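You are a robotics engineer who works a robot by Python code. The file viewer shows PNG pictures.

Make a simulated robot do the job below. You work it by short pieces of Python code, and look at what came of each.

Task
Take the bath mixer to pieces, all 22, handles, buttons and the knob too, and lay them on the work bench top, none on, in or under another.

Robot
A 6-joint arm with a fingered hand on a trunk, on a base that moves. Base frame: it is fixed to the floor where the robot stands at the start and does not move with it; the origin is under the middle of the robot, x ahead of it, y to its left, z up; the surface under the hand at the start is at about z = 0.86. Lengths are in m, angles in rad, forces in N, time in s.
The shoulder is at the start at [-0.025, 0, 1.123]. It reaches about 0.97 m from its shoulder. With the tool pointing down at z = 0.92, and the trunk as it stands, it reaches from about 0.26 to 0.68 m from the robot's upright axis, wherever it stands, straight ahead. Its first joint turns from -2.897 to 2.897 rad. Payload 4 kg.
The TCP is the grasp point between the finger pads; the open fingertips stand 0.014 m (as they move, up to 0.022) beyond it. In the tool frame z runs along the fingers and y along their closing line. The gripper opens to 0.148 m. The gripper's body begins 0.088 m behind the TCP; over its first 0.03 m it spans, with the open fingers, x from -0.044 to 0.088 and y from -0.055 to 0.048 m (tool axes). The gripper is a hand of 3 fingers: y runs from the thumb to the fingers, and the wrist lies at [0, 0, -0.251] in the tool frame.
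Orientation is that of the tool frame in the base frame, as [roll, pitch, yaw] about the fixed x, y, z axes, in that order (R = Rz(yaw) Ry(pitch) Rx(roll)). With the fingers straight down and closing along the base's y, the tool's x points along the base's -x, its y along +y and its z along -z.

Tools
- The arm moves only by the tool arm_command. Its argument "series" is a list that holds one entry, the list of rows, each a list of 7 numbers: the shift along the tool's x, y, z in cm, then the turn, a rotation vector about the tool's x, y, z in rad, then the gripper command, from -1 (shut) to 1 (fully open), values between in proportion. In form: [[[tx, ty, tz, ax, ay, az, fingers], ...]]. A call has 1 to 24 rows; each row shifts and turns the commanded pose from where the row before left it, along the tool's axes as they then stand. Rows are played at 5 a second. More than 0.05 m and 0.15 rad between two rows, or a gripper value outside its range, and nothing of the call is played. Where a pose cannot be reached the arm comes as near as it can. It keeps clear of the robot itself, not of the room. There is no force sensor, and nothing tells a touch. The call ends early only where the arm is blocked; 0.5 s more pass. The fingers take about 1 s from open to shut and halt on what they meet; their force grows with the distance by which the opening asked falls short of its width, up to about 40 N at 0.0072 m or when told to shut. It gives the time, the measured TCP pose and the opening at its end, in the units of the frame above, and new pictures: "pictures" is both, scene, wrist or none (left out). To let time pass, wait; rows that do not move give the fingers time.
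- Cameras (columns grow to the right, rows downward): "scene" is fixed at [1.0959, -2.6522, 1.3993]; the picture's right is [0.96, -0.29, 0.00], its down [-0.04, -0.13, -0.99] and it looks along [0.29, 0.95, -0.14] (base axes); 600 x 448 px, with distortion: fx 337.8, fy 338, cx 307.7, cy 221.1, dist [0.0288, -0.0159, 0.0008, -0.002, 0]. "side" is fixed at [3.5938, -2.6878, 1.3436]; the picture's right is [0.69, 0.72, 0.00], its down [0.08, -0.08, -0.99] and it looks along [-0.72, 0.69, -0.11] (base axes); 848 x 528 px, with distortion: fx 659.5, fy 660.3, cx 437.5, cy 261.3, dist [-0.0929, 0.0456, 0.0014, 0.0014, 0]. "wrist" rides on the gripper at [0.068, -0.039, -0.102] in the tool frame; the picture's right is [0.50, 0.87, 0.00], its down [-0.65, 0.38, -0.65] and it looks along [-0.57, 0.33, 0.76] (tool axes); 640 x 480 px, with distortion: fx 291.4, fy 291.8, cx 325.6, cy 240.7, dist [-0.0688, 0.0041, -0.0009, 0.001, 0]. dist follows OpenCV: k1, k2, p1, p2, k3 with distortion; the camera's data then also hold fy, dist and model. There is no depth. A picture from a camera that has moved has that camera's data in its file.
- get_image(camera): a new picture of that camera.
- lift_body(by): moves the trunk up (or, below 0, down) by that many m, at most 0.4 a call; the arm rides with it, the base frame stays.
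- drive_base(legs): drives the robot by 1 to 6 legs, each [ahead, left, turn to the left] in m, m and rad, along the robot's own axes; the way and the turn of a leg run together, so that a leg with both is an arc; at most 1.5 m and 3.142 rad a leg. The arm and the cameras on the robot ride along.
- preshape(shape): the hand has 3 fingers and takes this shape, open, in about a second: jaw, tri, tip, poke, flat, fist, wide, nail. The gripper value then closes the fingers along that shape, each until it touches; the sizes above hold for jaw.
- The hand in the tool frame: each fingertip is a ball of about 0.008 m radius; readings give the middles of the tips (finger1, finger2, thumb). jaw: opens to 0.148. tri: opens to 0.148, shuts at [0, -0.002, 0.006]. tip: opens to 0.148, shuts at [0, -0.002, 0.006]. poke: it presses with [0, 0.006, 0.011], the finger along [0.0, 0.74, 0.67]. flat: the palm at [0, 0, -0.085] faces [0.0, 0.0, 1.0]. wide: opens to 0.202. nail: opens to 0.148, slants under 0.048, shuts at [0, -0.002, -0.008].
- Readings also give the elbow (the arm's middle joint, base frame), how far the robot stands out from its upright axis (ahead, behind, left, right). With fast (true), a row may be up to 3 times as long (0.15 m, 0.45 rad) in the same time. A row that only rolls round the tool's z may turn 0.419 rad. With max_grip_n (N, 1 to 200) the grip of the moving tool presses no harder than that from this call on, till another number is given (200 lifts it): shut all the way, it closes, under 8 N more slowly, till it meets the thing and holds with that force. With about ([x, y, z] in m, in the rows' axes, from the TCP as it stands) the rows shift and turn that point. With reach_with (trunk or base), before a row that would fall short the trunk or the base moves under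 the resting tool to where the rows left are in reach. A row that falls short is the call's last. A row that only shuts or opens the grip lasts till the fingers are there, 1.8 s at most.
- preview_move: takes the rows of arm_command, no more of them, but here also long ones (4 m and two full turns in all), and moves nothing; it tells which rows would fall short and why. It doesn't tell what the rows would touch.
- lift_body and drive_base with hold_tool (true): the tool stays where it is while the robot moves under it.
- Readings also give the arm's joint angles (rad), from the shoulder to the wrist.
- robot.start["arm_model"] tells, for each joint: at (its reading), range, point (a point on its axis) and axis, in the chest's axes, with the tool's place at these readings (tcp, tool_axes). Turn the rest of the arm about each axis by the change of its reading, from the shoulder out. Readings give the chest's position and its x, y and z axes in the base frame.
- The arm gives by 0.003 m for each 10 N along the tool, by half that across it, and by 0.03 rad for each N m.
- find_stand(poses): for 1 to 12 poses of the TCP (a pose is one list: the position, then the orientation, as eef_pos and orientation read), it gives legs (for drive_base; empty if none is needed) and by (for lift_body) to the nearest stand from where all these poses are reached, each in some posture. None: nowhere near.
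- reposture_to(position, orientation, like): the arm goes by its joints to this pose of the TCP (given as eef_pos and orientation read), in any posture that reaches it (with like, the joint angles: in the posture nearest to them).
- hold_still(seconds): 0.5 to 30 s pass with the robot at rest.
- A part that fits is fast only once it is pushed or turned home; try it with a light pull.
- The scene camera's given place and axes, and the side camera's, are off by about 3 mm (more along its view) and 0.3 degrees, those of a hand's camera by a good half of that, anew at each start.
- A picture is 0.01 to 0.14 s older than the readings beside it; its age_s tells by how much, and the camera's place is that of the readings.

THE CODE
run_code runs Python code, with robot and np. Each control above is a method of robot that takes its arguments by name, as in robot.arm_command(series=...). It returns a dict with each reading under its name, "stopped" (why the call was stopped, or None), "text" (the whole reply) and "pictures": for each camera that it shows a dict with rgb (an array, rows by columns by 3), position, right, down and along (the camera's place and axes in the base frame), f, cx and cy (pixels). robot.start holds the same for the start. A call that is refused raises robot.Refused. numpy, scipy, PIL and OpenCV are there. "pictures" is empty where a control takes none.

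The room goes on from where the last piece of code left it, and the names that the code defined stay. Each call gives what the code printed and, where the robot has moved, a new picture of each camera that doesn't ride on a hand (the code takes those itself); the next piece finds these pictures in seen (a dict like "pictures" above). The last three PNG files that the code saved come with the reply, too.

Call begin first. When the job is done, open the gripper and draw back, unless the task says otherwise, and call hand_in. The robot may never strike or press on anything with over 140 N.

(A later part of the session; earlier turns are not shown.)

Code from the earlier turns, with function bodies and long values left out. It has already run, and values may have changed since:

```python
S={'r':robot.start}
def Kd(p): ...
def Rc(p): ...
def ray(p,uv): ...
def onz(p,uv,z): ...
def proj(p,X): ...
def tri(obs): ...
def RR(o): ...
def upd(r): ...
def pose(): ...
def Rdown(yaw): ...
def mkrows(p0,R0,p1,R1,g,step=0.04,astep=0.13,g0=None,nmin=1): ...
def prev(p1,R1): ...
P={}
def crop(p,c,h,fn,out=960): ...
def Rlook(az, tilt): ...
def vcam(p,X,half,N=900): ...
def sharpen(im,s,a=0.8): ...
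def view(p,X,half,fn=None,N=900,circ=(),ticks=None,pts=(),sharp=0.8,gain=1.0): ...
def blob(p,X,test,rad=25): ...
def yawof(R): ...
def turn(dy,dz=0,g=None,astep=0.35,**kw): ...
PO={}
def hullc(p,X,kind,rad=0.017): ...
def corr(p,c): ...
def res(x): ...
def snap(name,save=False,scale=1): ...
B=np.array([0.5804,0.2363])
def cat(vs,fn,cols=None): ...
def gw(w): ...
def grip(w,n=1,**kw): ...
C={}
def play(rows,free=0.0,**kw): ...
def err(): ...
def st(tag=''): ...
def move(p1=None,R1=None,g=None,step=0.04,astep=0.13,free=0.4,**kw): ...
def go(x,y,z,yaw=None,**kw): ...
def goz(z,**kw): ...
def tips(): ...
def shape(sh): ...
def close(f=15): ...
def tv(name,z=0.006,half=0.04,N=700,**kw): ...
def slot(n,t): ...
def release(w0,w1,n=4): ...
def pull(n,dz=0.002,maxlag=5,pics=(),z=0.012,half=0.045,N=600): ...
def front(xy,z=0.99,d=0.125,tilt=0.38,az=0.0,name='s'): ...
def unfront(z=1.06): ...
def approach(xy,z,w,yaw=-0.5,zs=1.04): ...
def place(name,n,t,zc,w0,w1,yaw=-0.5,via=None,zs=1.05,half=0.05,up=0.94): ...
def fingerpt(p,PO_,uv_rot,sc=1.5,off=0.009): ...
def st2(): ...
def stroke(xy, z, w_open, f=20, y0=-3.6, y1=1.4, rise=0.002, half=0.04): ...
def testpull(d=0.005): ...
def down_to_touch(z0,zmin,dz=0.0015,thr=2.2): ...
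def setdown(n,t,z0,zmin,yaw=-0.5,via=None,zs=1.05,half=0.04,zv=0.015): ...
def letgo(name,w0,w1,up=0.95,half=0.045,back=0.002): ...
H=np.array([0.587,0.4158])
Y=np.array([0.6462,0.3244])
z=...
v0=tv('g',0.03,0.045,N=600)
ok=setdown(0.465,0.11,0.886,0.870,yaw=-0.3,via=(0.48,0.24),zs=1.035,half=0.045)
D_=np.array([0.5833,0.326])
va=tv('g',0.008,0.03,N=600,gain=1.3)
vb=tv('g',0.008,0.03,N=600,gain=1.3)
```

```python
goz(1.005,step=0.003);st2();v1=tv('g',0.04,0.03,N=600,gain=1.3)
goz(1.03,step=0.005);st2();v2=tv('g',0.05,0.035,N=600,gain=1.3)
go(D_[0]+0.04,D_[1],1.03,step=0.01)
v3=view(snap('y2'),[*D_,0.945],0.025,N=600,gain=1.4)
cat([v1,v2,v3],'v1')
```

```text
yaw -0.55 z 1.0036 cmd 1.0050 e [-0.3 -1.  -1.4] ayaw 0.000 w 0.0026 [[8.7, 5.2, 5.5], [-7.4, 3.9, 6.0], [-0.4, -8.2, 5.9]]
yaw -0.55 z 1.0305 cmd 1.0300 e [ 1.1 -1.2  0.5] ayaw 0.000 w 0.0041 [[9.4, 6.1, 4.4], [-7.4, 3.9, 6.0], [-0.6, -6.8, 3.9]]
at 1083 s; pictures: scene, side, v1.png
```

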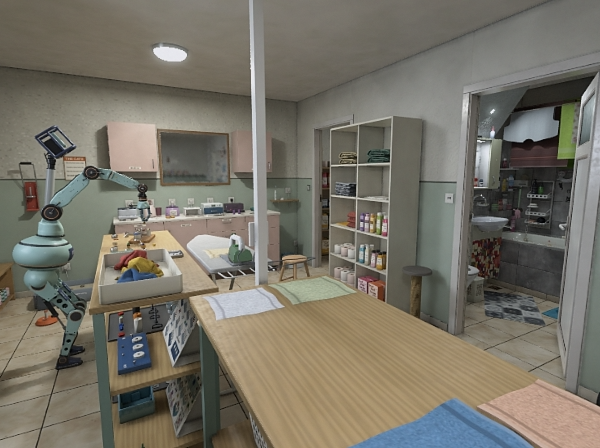

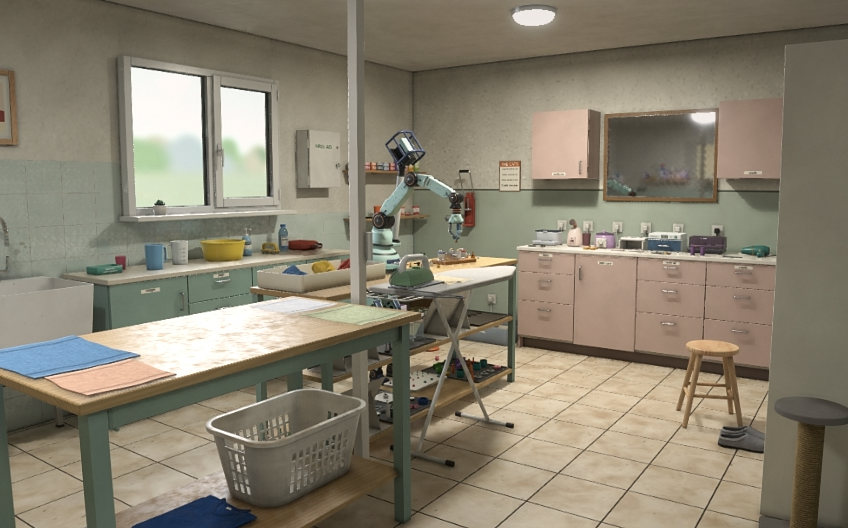

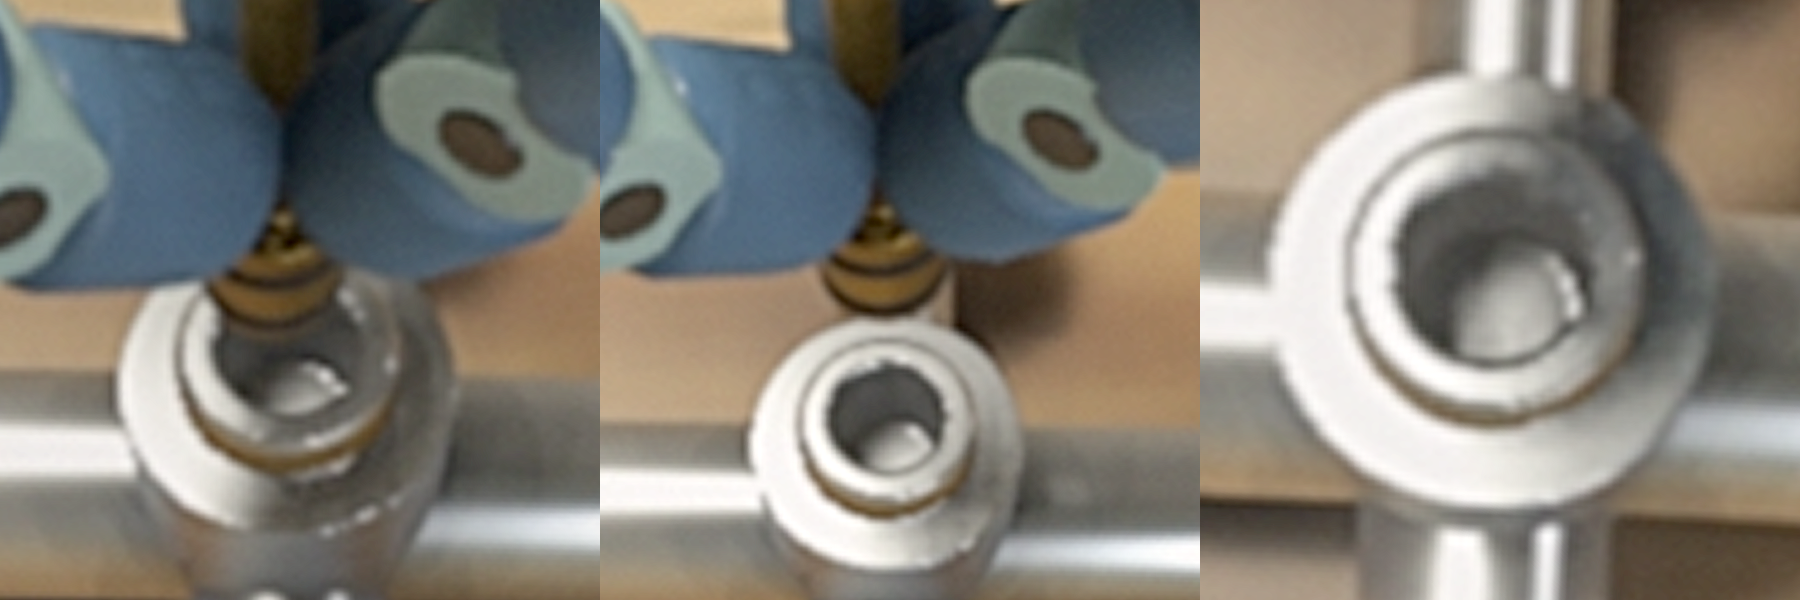

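```python
ok=setdown(0.545,0.345,0.915,0.885,yaw=-0.3,zs=1.03,half=0.04,zv=0.02)
```

```text
touch ['0.9125/-1.2', '0.9128/0.6', '0.9099/-0.8', '0.9080/-1.2', '0.9064/-1.3', '0.9054/-0.8', '0.9045/-0.2', '0.9022/-1.0', '0.9004/-1.3', '0.8987/-1.5', '0.8977/-1.0', '0.8972/0.0', '0.8956/-0.1', '0.8952/1.0', '0.8947/2.0', '0.8939/2.7'] w 0.0029
at 1096 s; pictures: scene, side, v0.png
```

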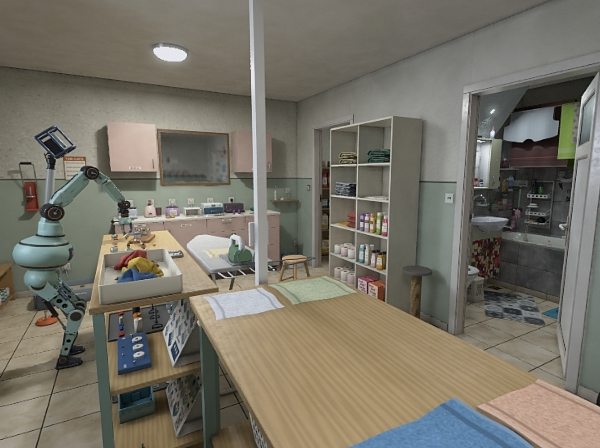

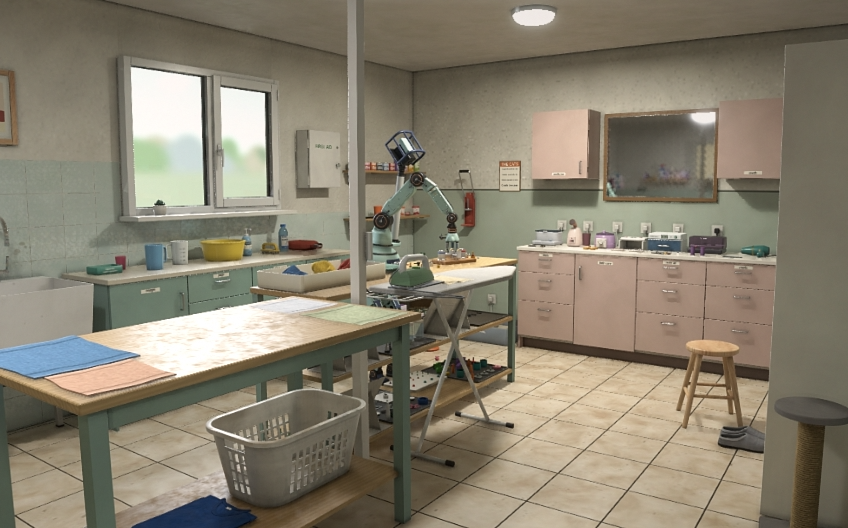

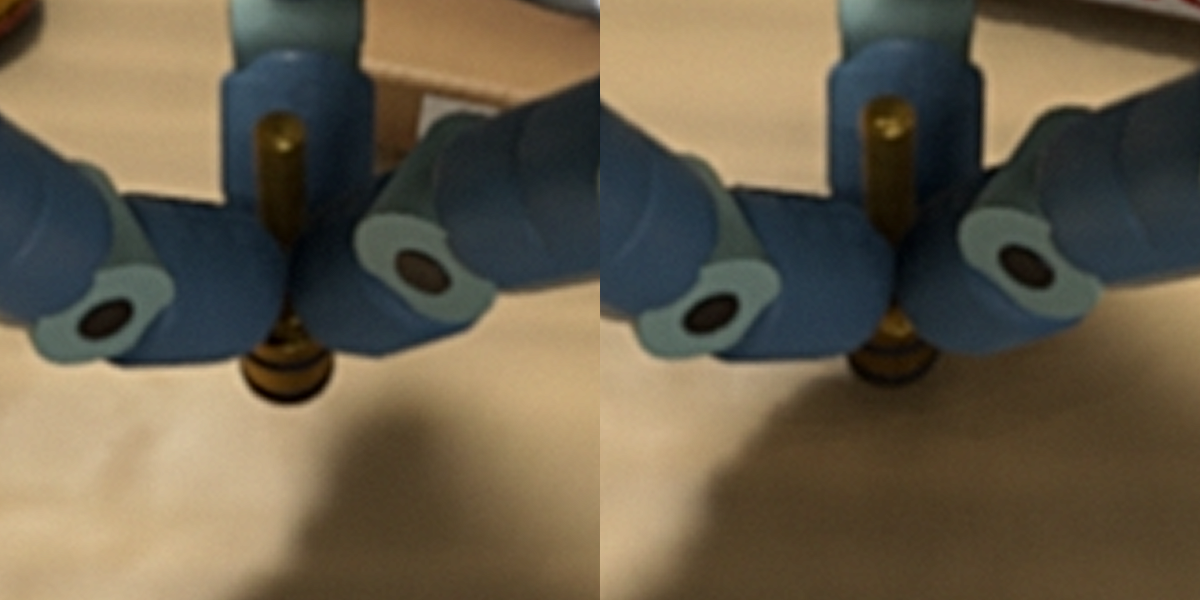

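```python
letgo('plunger',0.004,0.03,back=0.003,up=0.97)
goz(1.1);grip(0.148)
go(0.5,0.32,1.08,-0.52);snap('o1',True,2)
go(0.55,0.05,1.08,-0.9);snap('o2',True,2)
```

```text
released t 1099.1 pos [0.4609, 0.4535, 0.8919] e(mm) [ 1.6  1.7 -2.3] a [ 0.001  0.001 -0.   ] w 0.0315 yaw -0.30 q6 -0.61
at 1107 s; pictures: scene, side, v0.png, o1.png, o2.png
```

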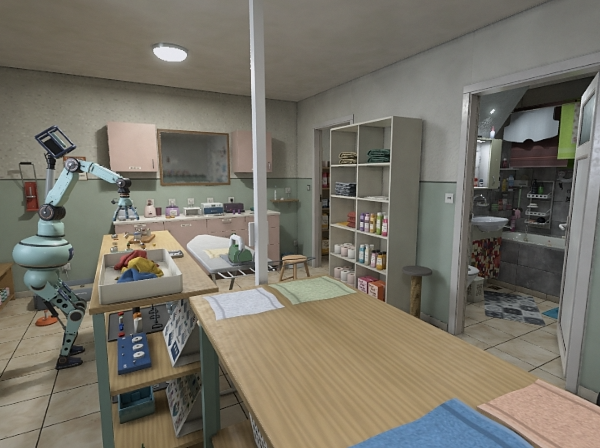

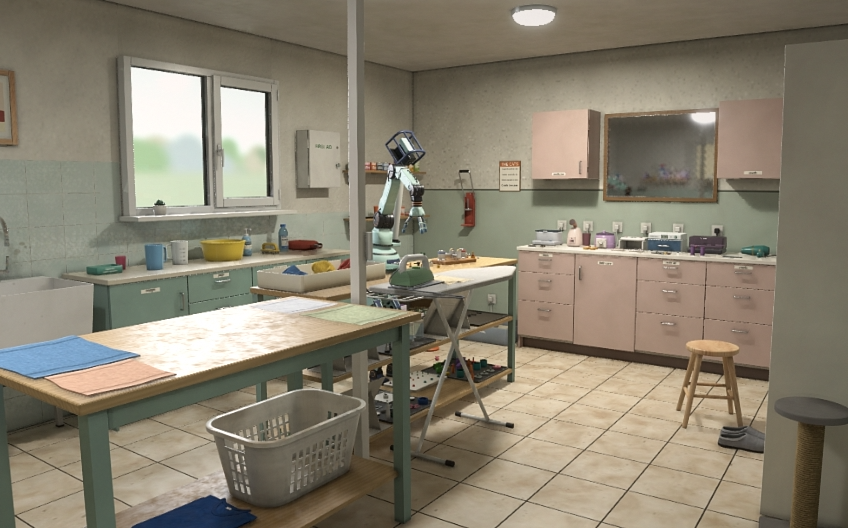

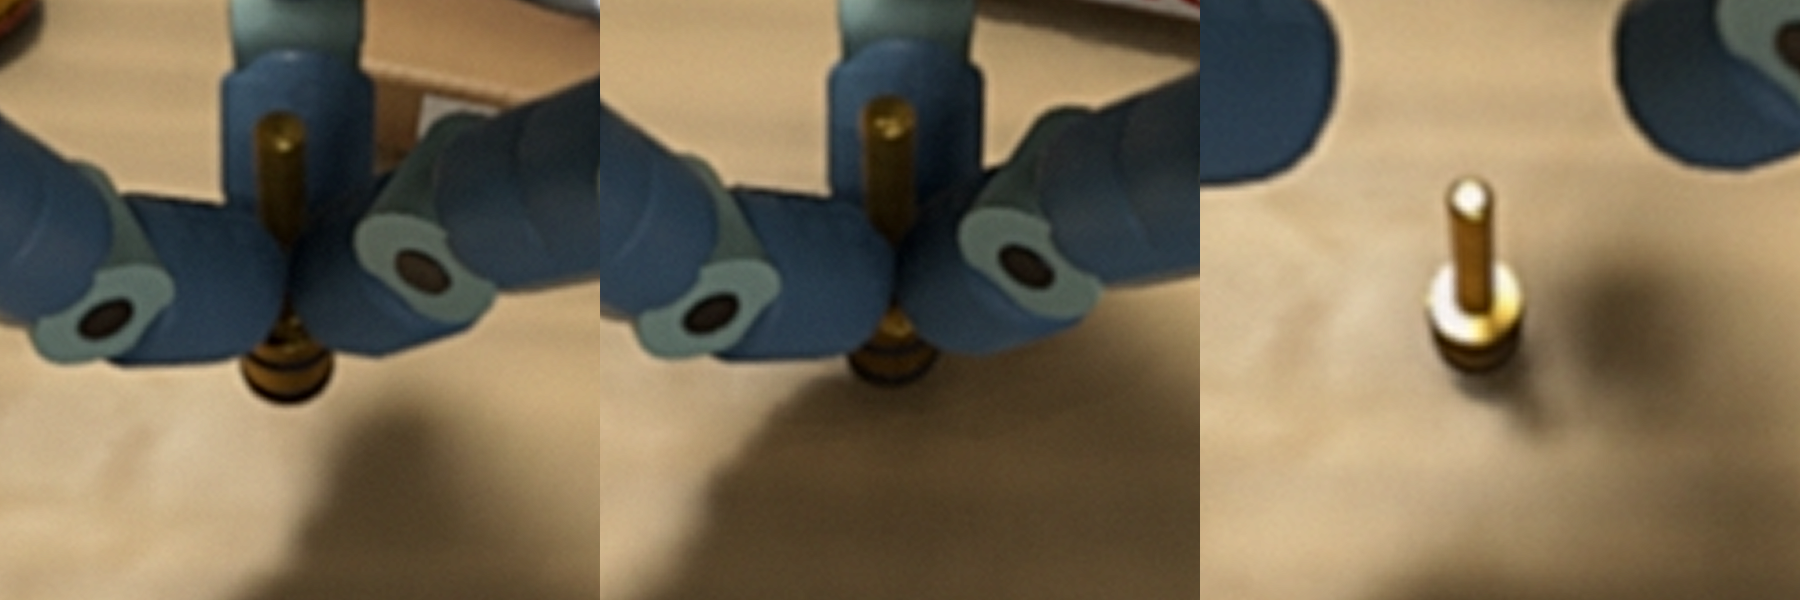

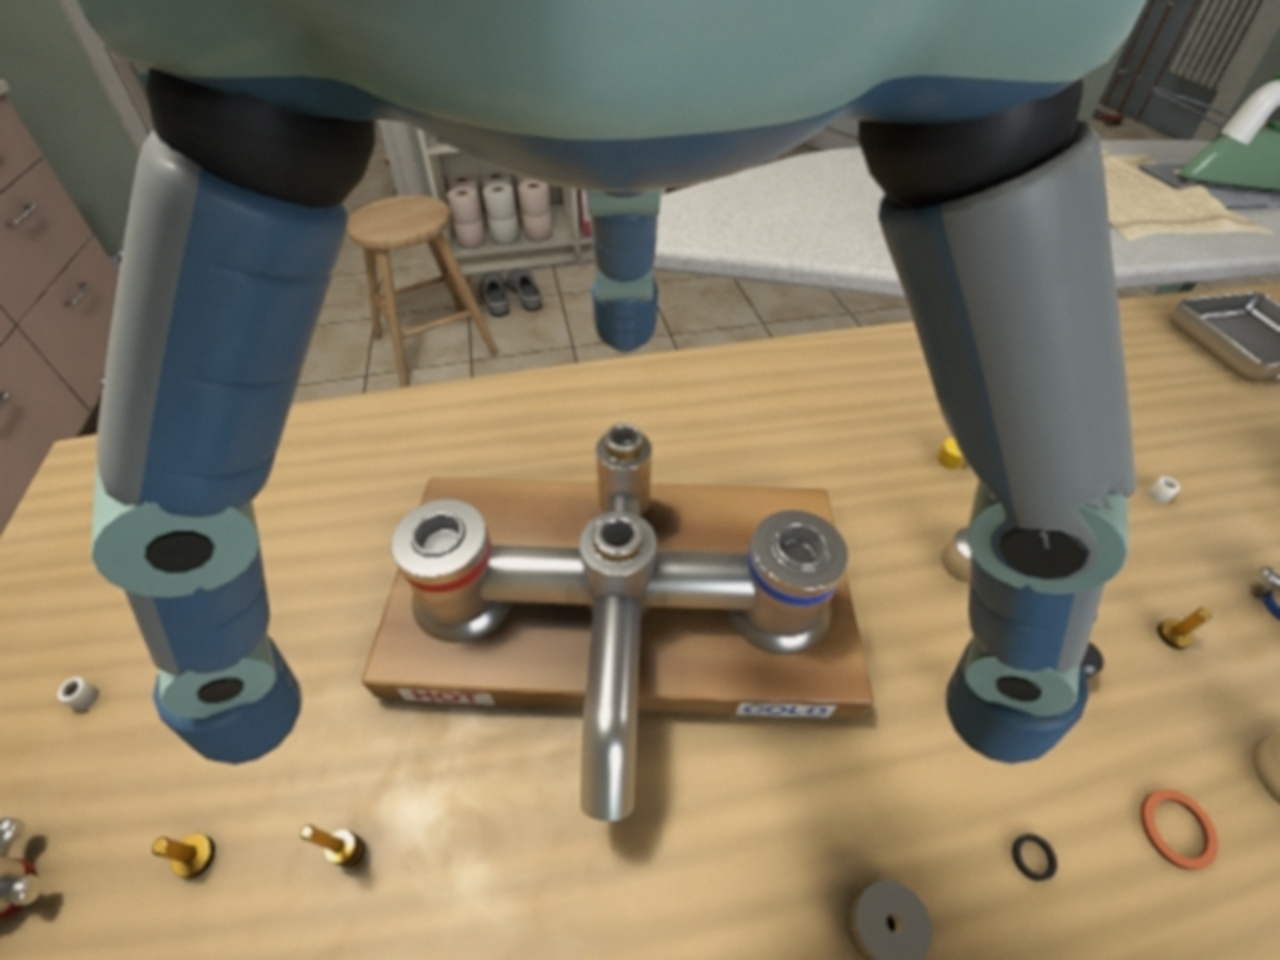

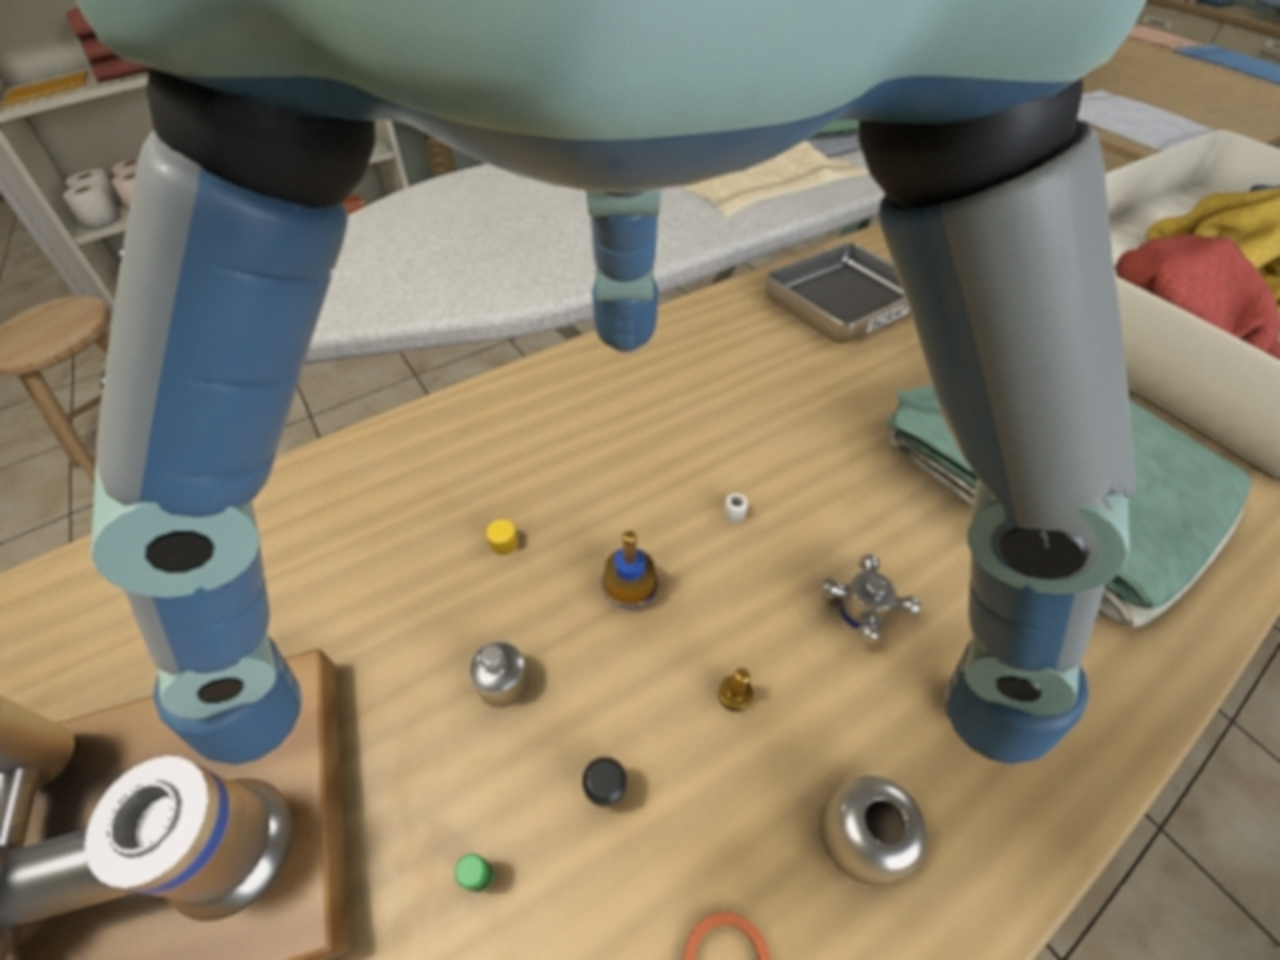

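```python
cat([v0],'v0')
vs=[]
for nm,xy,zz in [('cold',B,0.94),('div',D_,0.94),('out',Y,0.945),('hot',H,0.94)]:
    # camera straight over the bore
    R=Rdown(-0.52 if nm!='out' else 1.05);off=R@np.array([0.068,-0.039,-0.102])
    go(xy[0]-off[0]*0.85,xy[1]-off[1]*0.85,1.03,-0.52 if nm!='out' else 1.05)
    if nm=='cold': grip(0.07)
    goz(0.985,step=0.02)
    p=snap('b'+nm);vs.append(view(p,[*xy,zz],0.027,N=700,gain=1.3));print(nm,p['position'],proj(p,[*xy,zz]))
    goz(1.03)
cat(vs,'v1',2)
```

```text
cold [0.5697 0.2377 1.087 ] [322.7781  29.3318]
div [0.5712 0.3275 1.0863] [323.1118  32.7161]
out [0.6451 0.3139 1.0862] [321.8724  29.5347]
hot [0.5749 0.4142 1.0875] [328.4258  34.3262]
at 1125 s; pictures: scene, side, v0.png, v1.png
```

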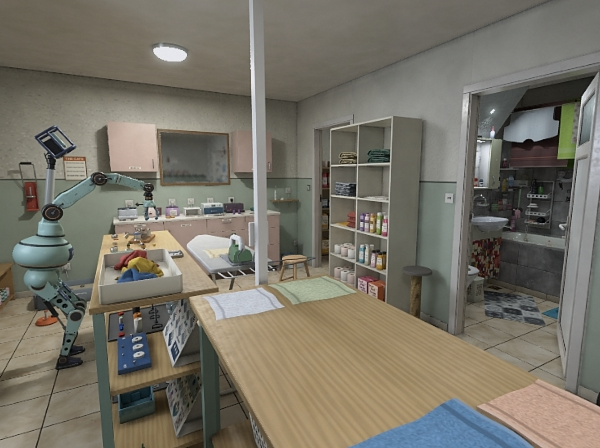

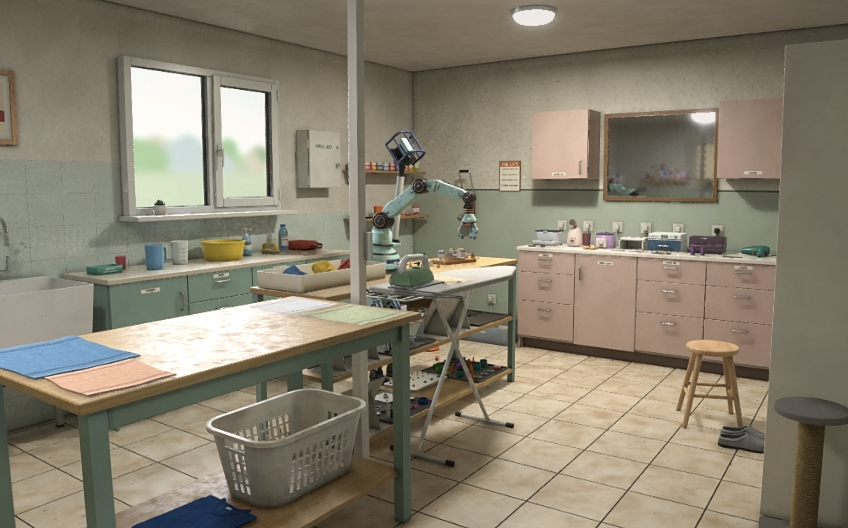

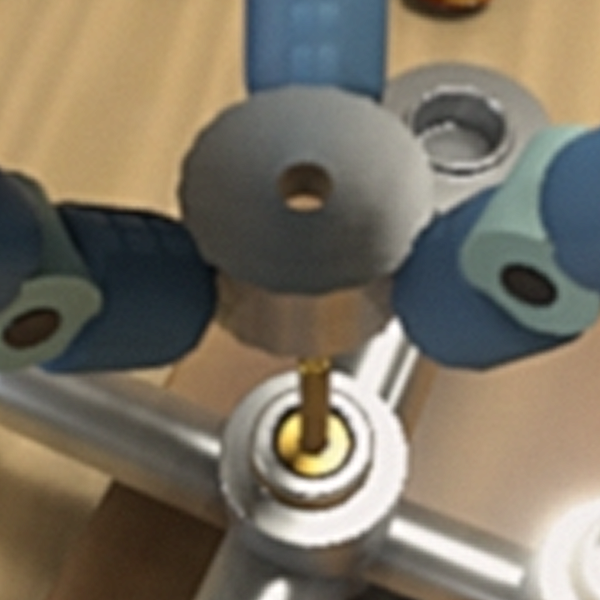

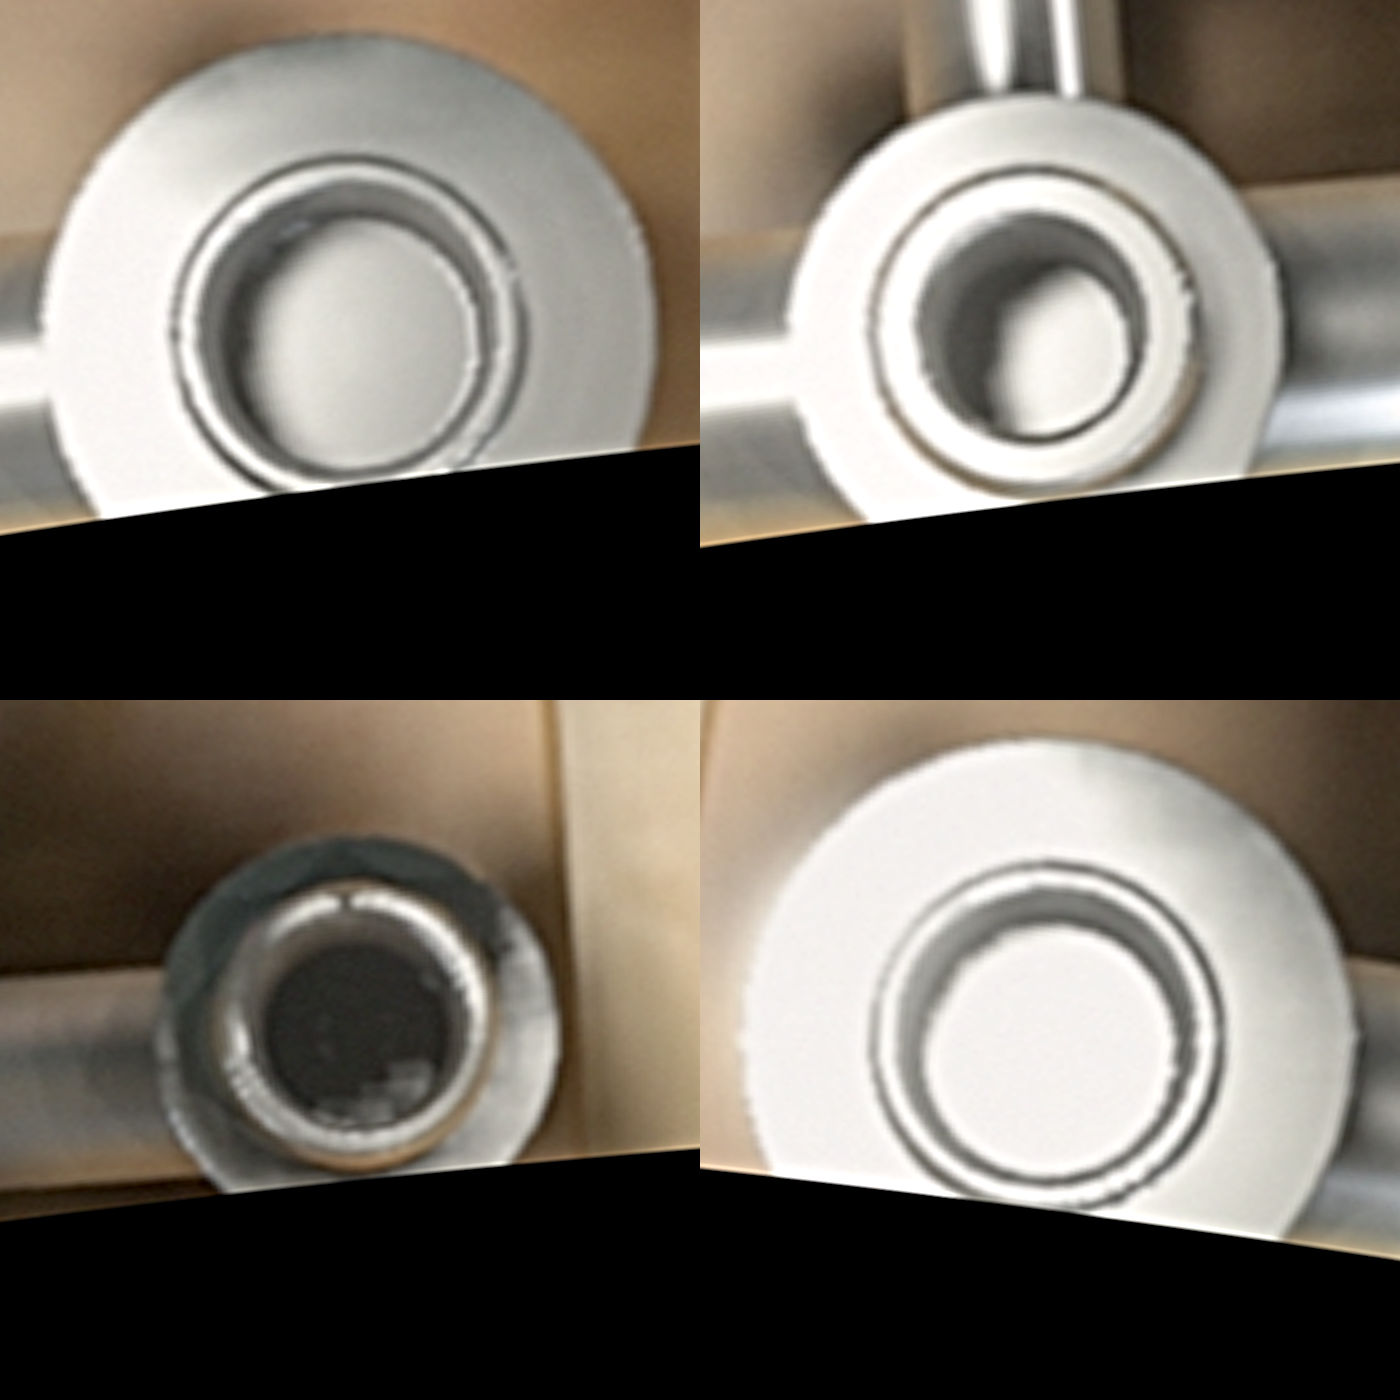

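```python
from PIL import Image
a=robot.get_image(camera='scene'); b=robot.get_image(camera='side')
Image.fromarray(a['pictures']['scene']['rgb']).resize((1200,896)).save('sc.png')
Image.fromarray(b['pictures']['side']['rgb']).save('sd.png')
print(st())
```

```text
 t 1124.7 pos [0.6538, 0.4149, 1.0298] e(mm) [ 0.1 -0.9 -0.2] a [0.002 0.002 0.003] w 0.0692 yaw -0.52 q6 -0.67
None
at 1125 s; pictures: sc.png, sd.png
```

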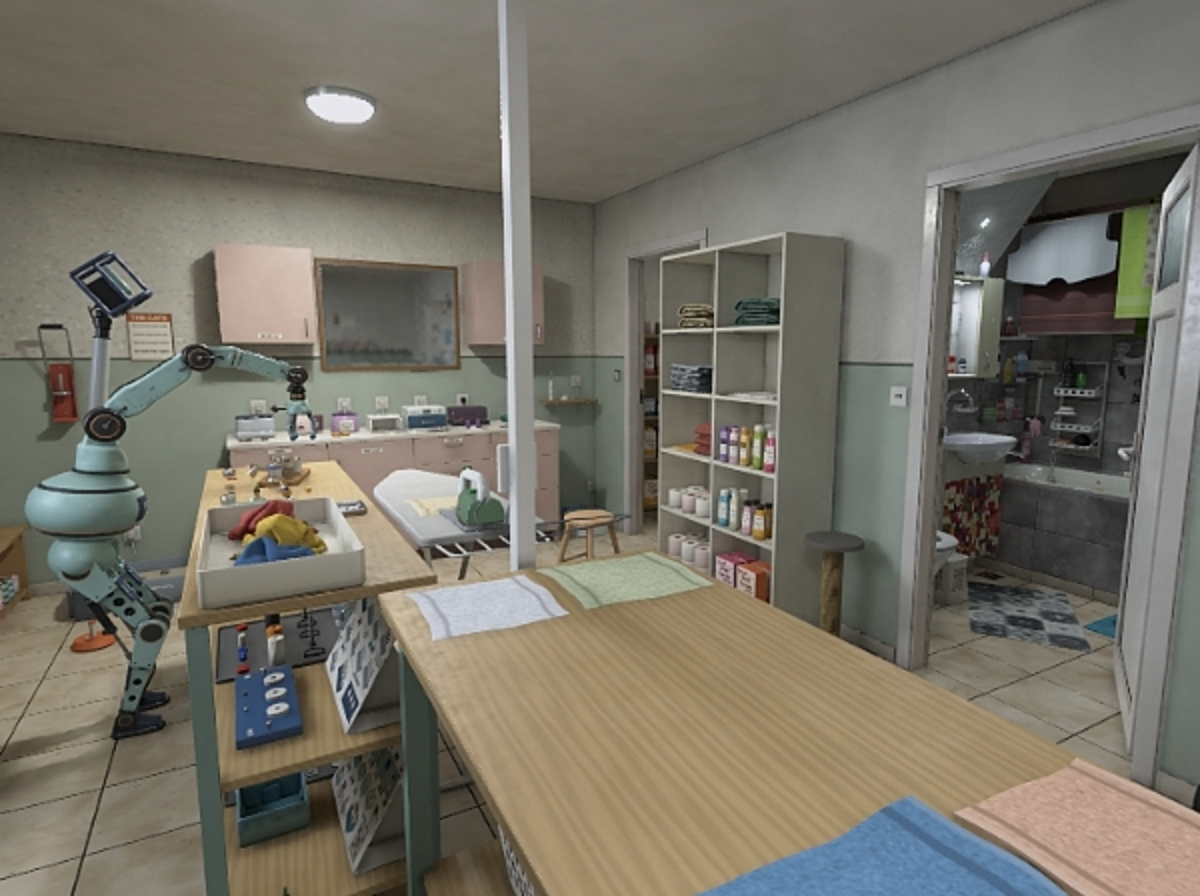

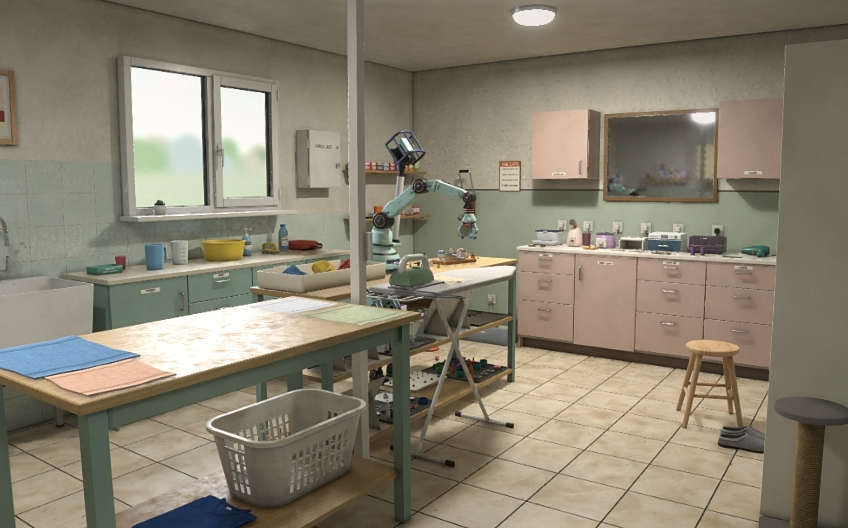

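```python
grip(0.148)
go(0.50,0.33,1.08,-0.52)
p=snap('o1',True,2)
v=view(p,[0.57,0.326,0.92],0.16,'v1',N=1100)
```

```text
at 1128 s; pictures: scene, side, o1.png, v1.png
```

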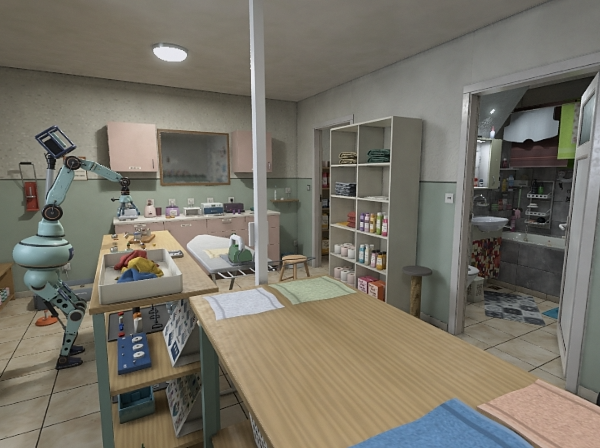

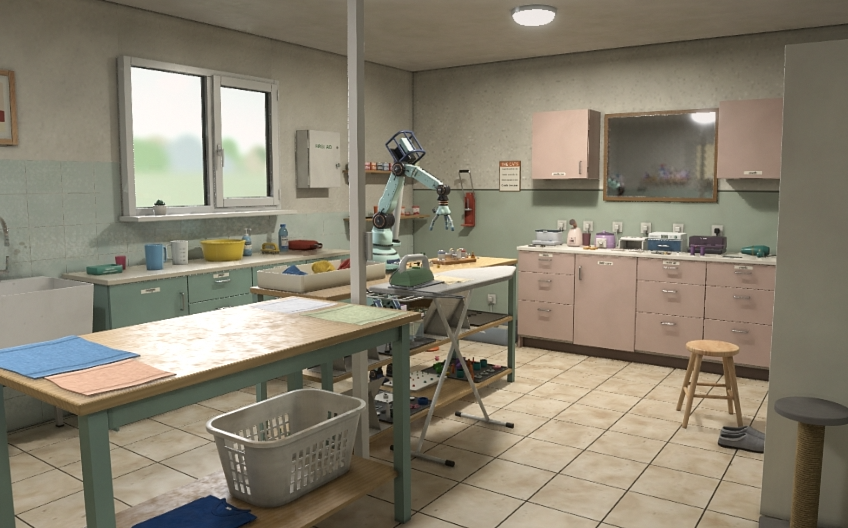

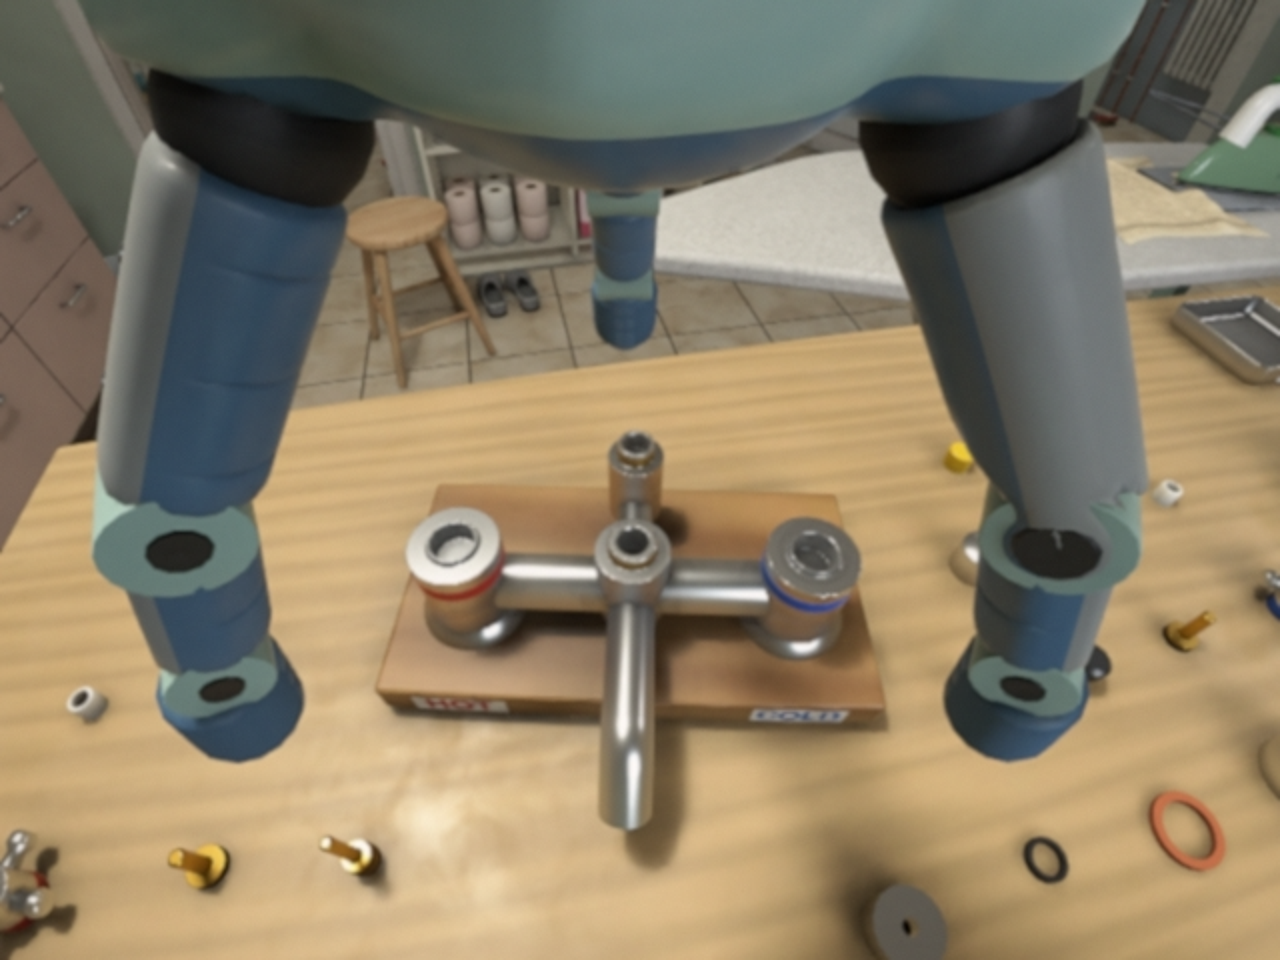

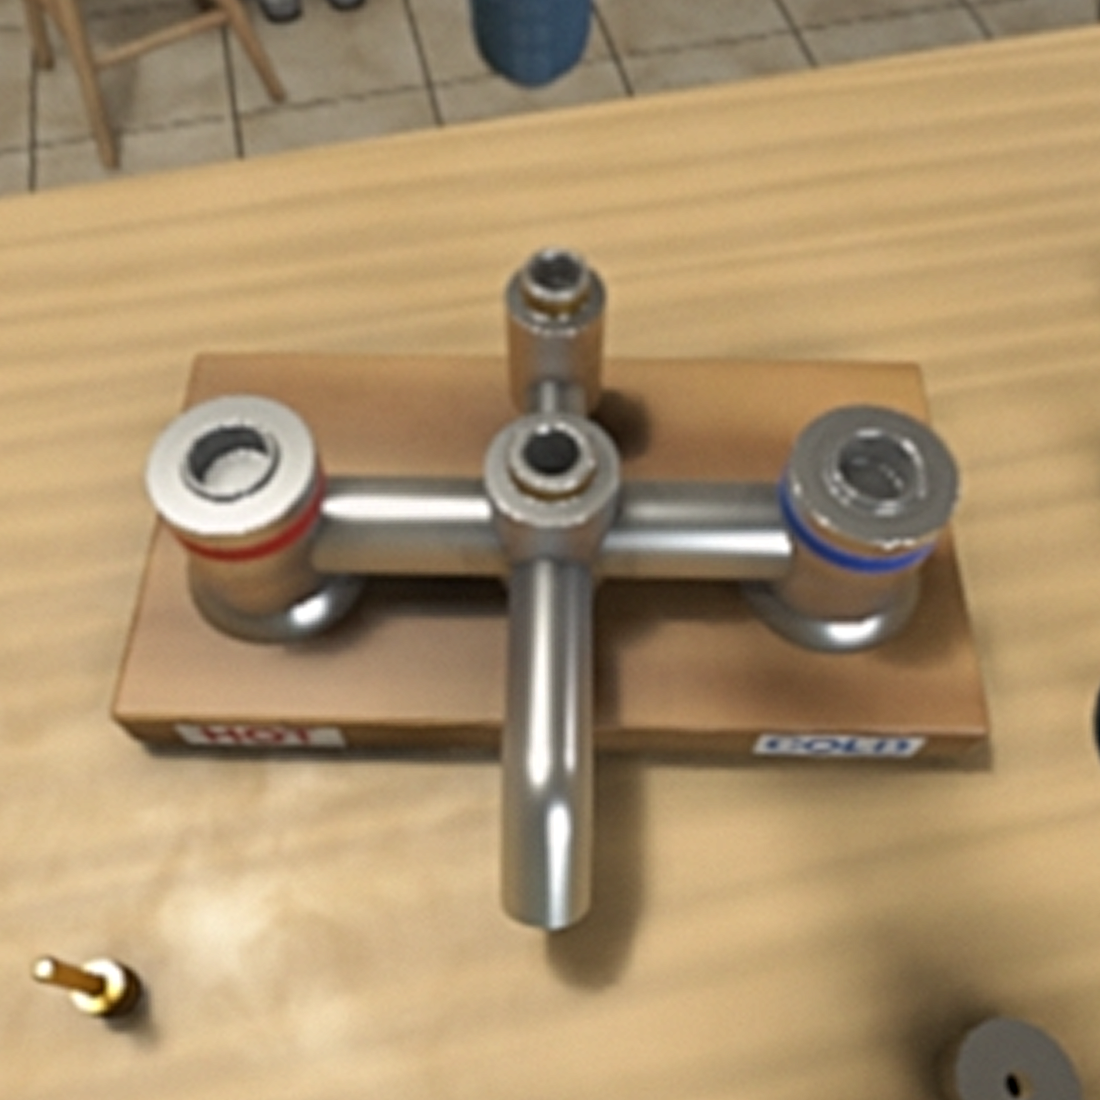

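```python
vs=[view(P[k],[*xy,0.948],0.022,N=800,gain=1.3) for k,xy in (('bcold',B),('bhot',H),('bdiv',D_),('bout',Y))]
cat(vs,'v1',2)
print(PO['bdiv'])
```

```text
(array([0.6512, 0.3281, 0.9845]), array([[-0.8665,  0.4991,  0.0012],
       [ 0.4991,  0.8665,  0.    ],
       [-0.001 ,  0.0006, -1.    ]]))
at 1128 s; pictures: v1.png
```

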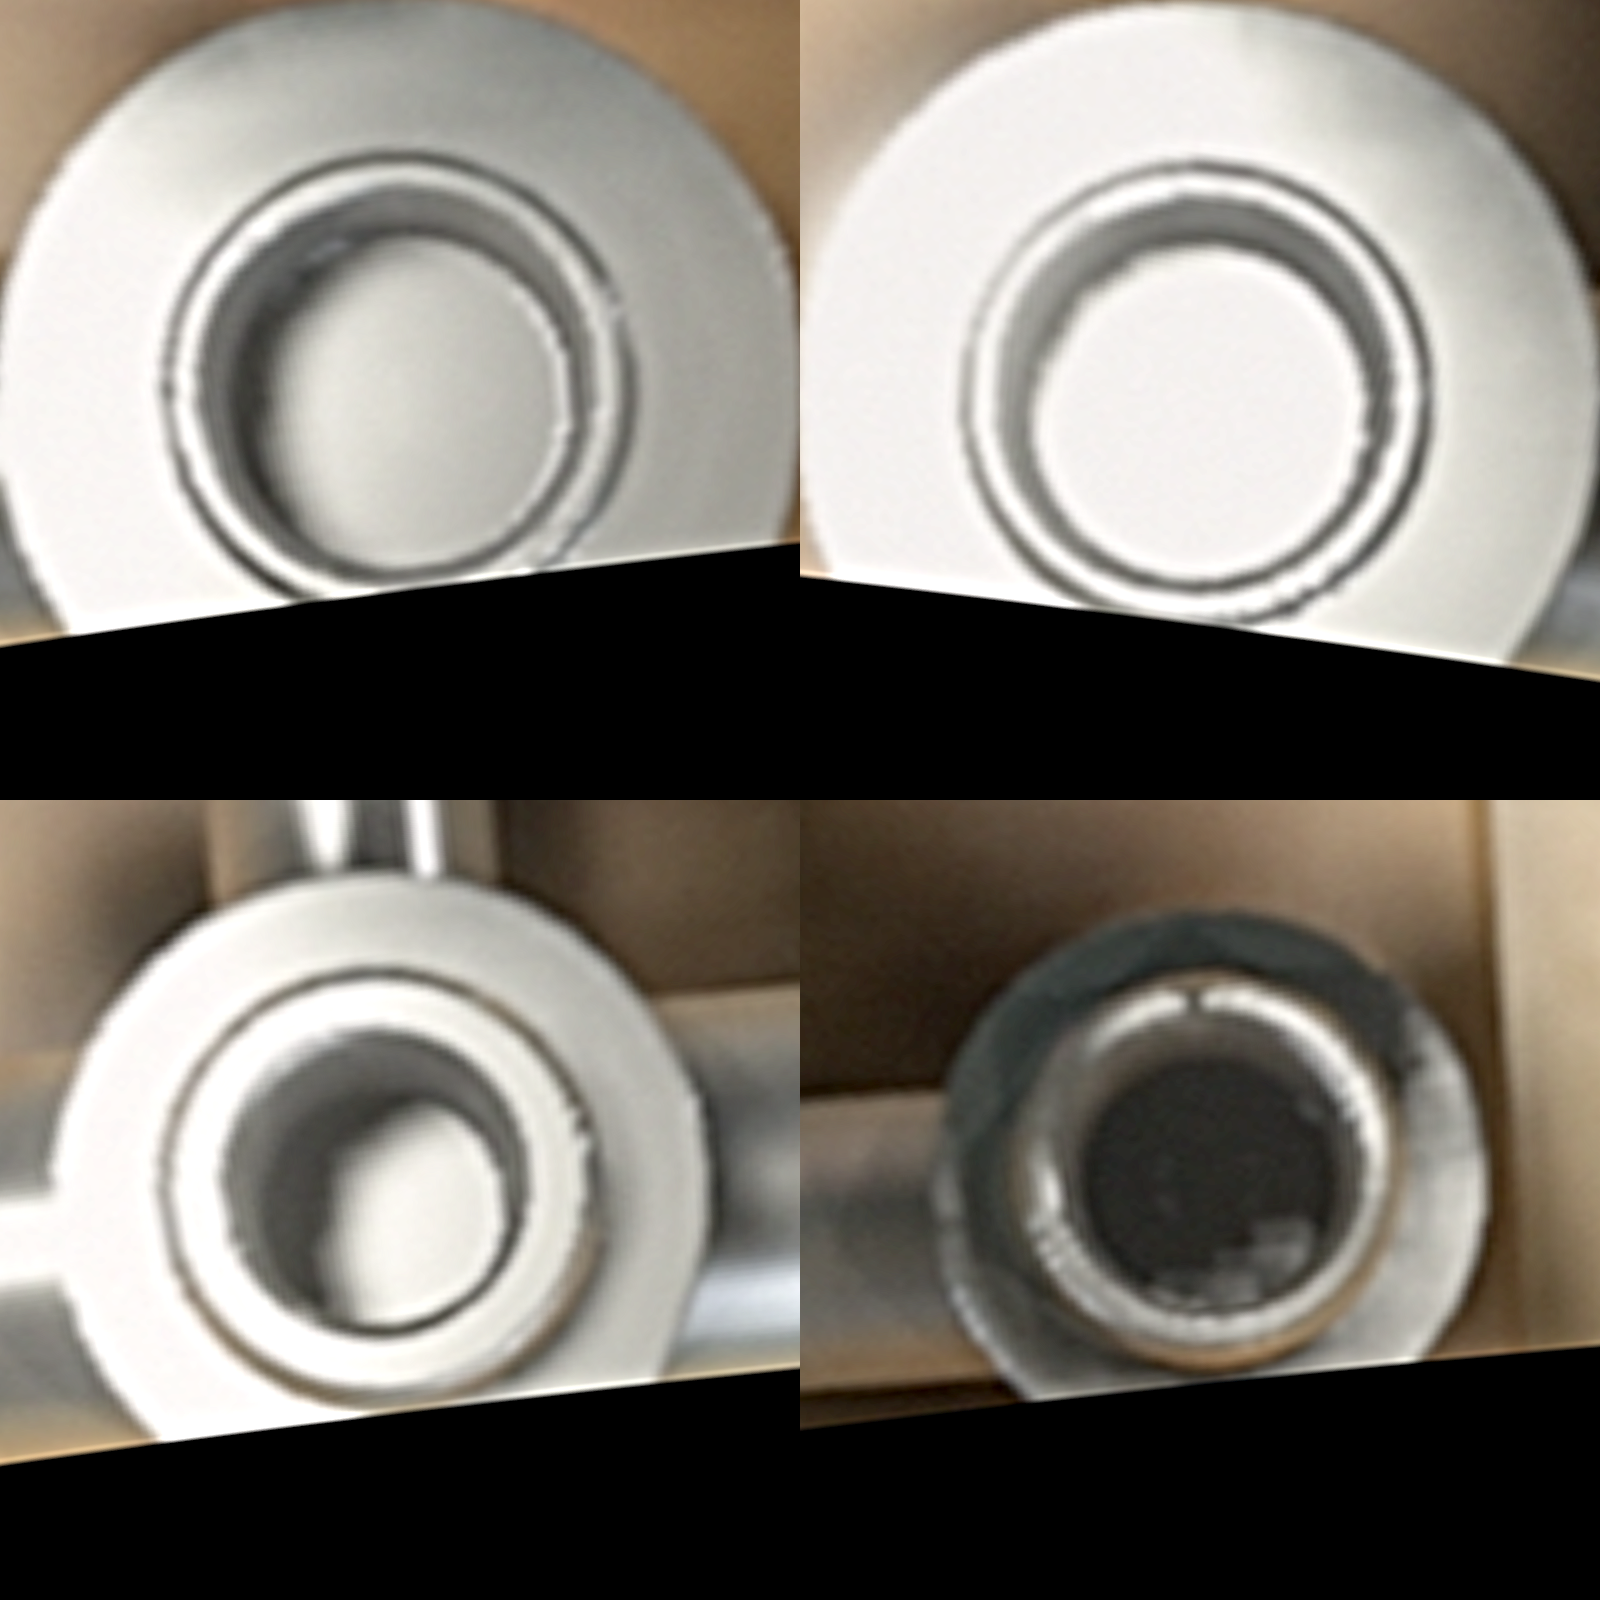

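```python
vs=[view(P[k],[0.58,0.326,0.96],0.15,N=900) for k in ('e','f')]
cat(vs,'v1',2)
vs=[view(P['d1'],[*D_,0.98],0.05,N=600),view(P['y1'],[*Y,0.97],0.05,N=600),view(P['s3'],[0.615,0.325,0.96],0.08,N=600),view(P['y2'],[*Y,0.97],0.05,N=600),view(P['e'],[*D_,0.98],0.06,N=600),view(P['k5'],[0.615,0.325,0.97],0.07,N=600)]
cat(vs,'v2',3)
```

```text
at 1128 s; pictures: v1.png, v2.png
```

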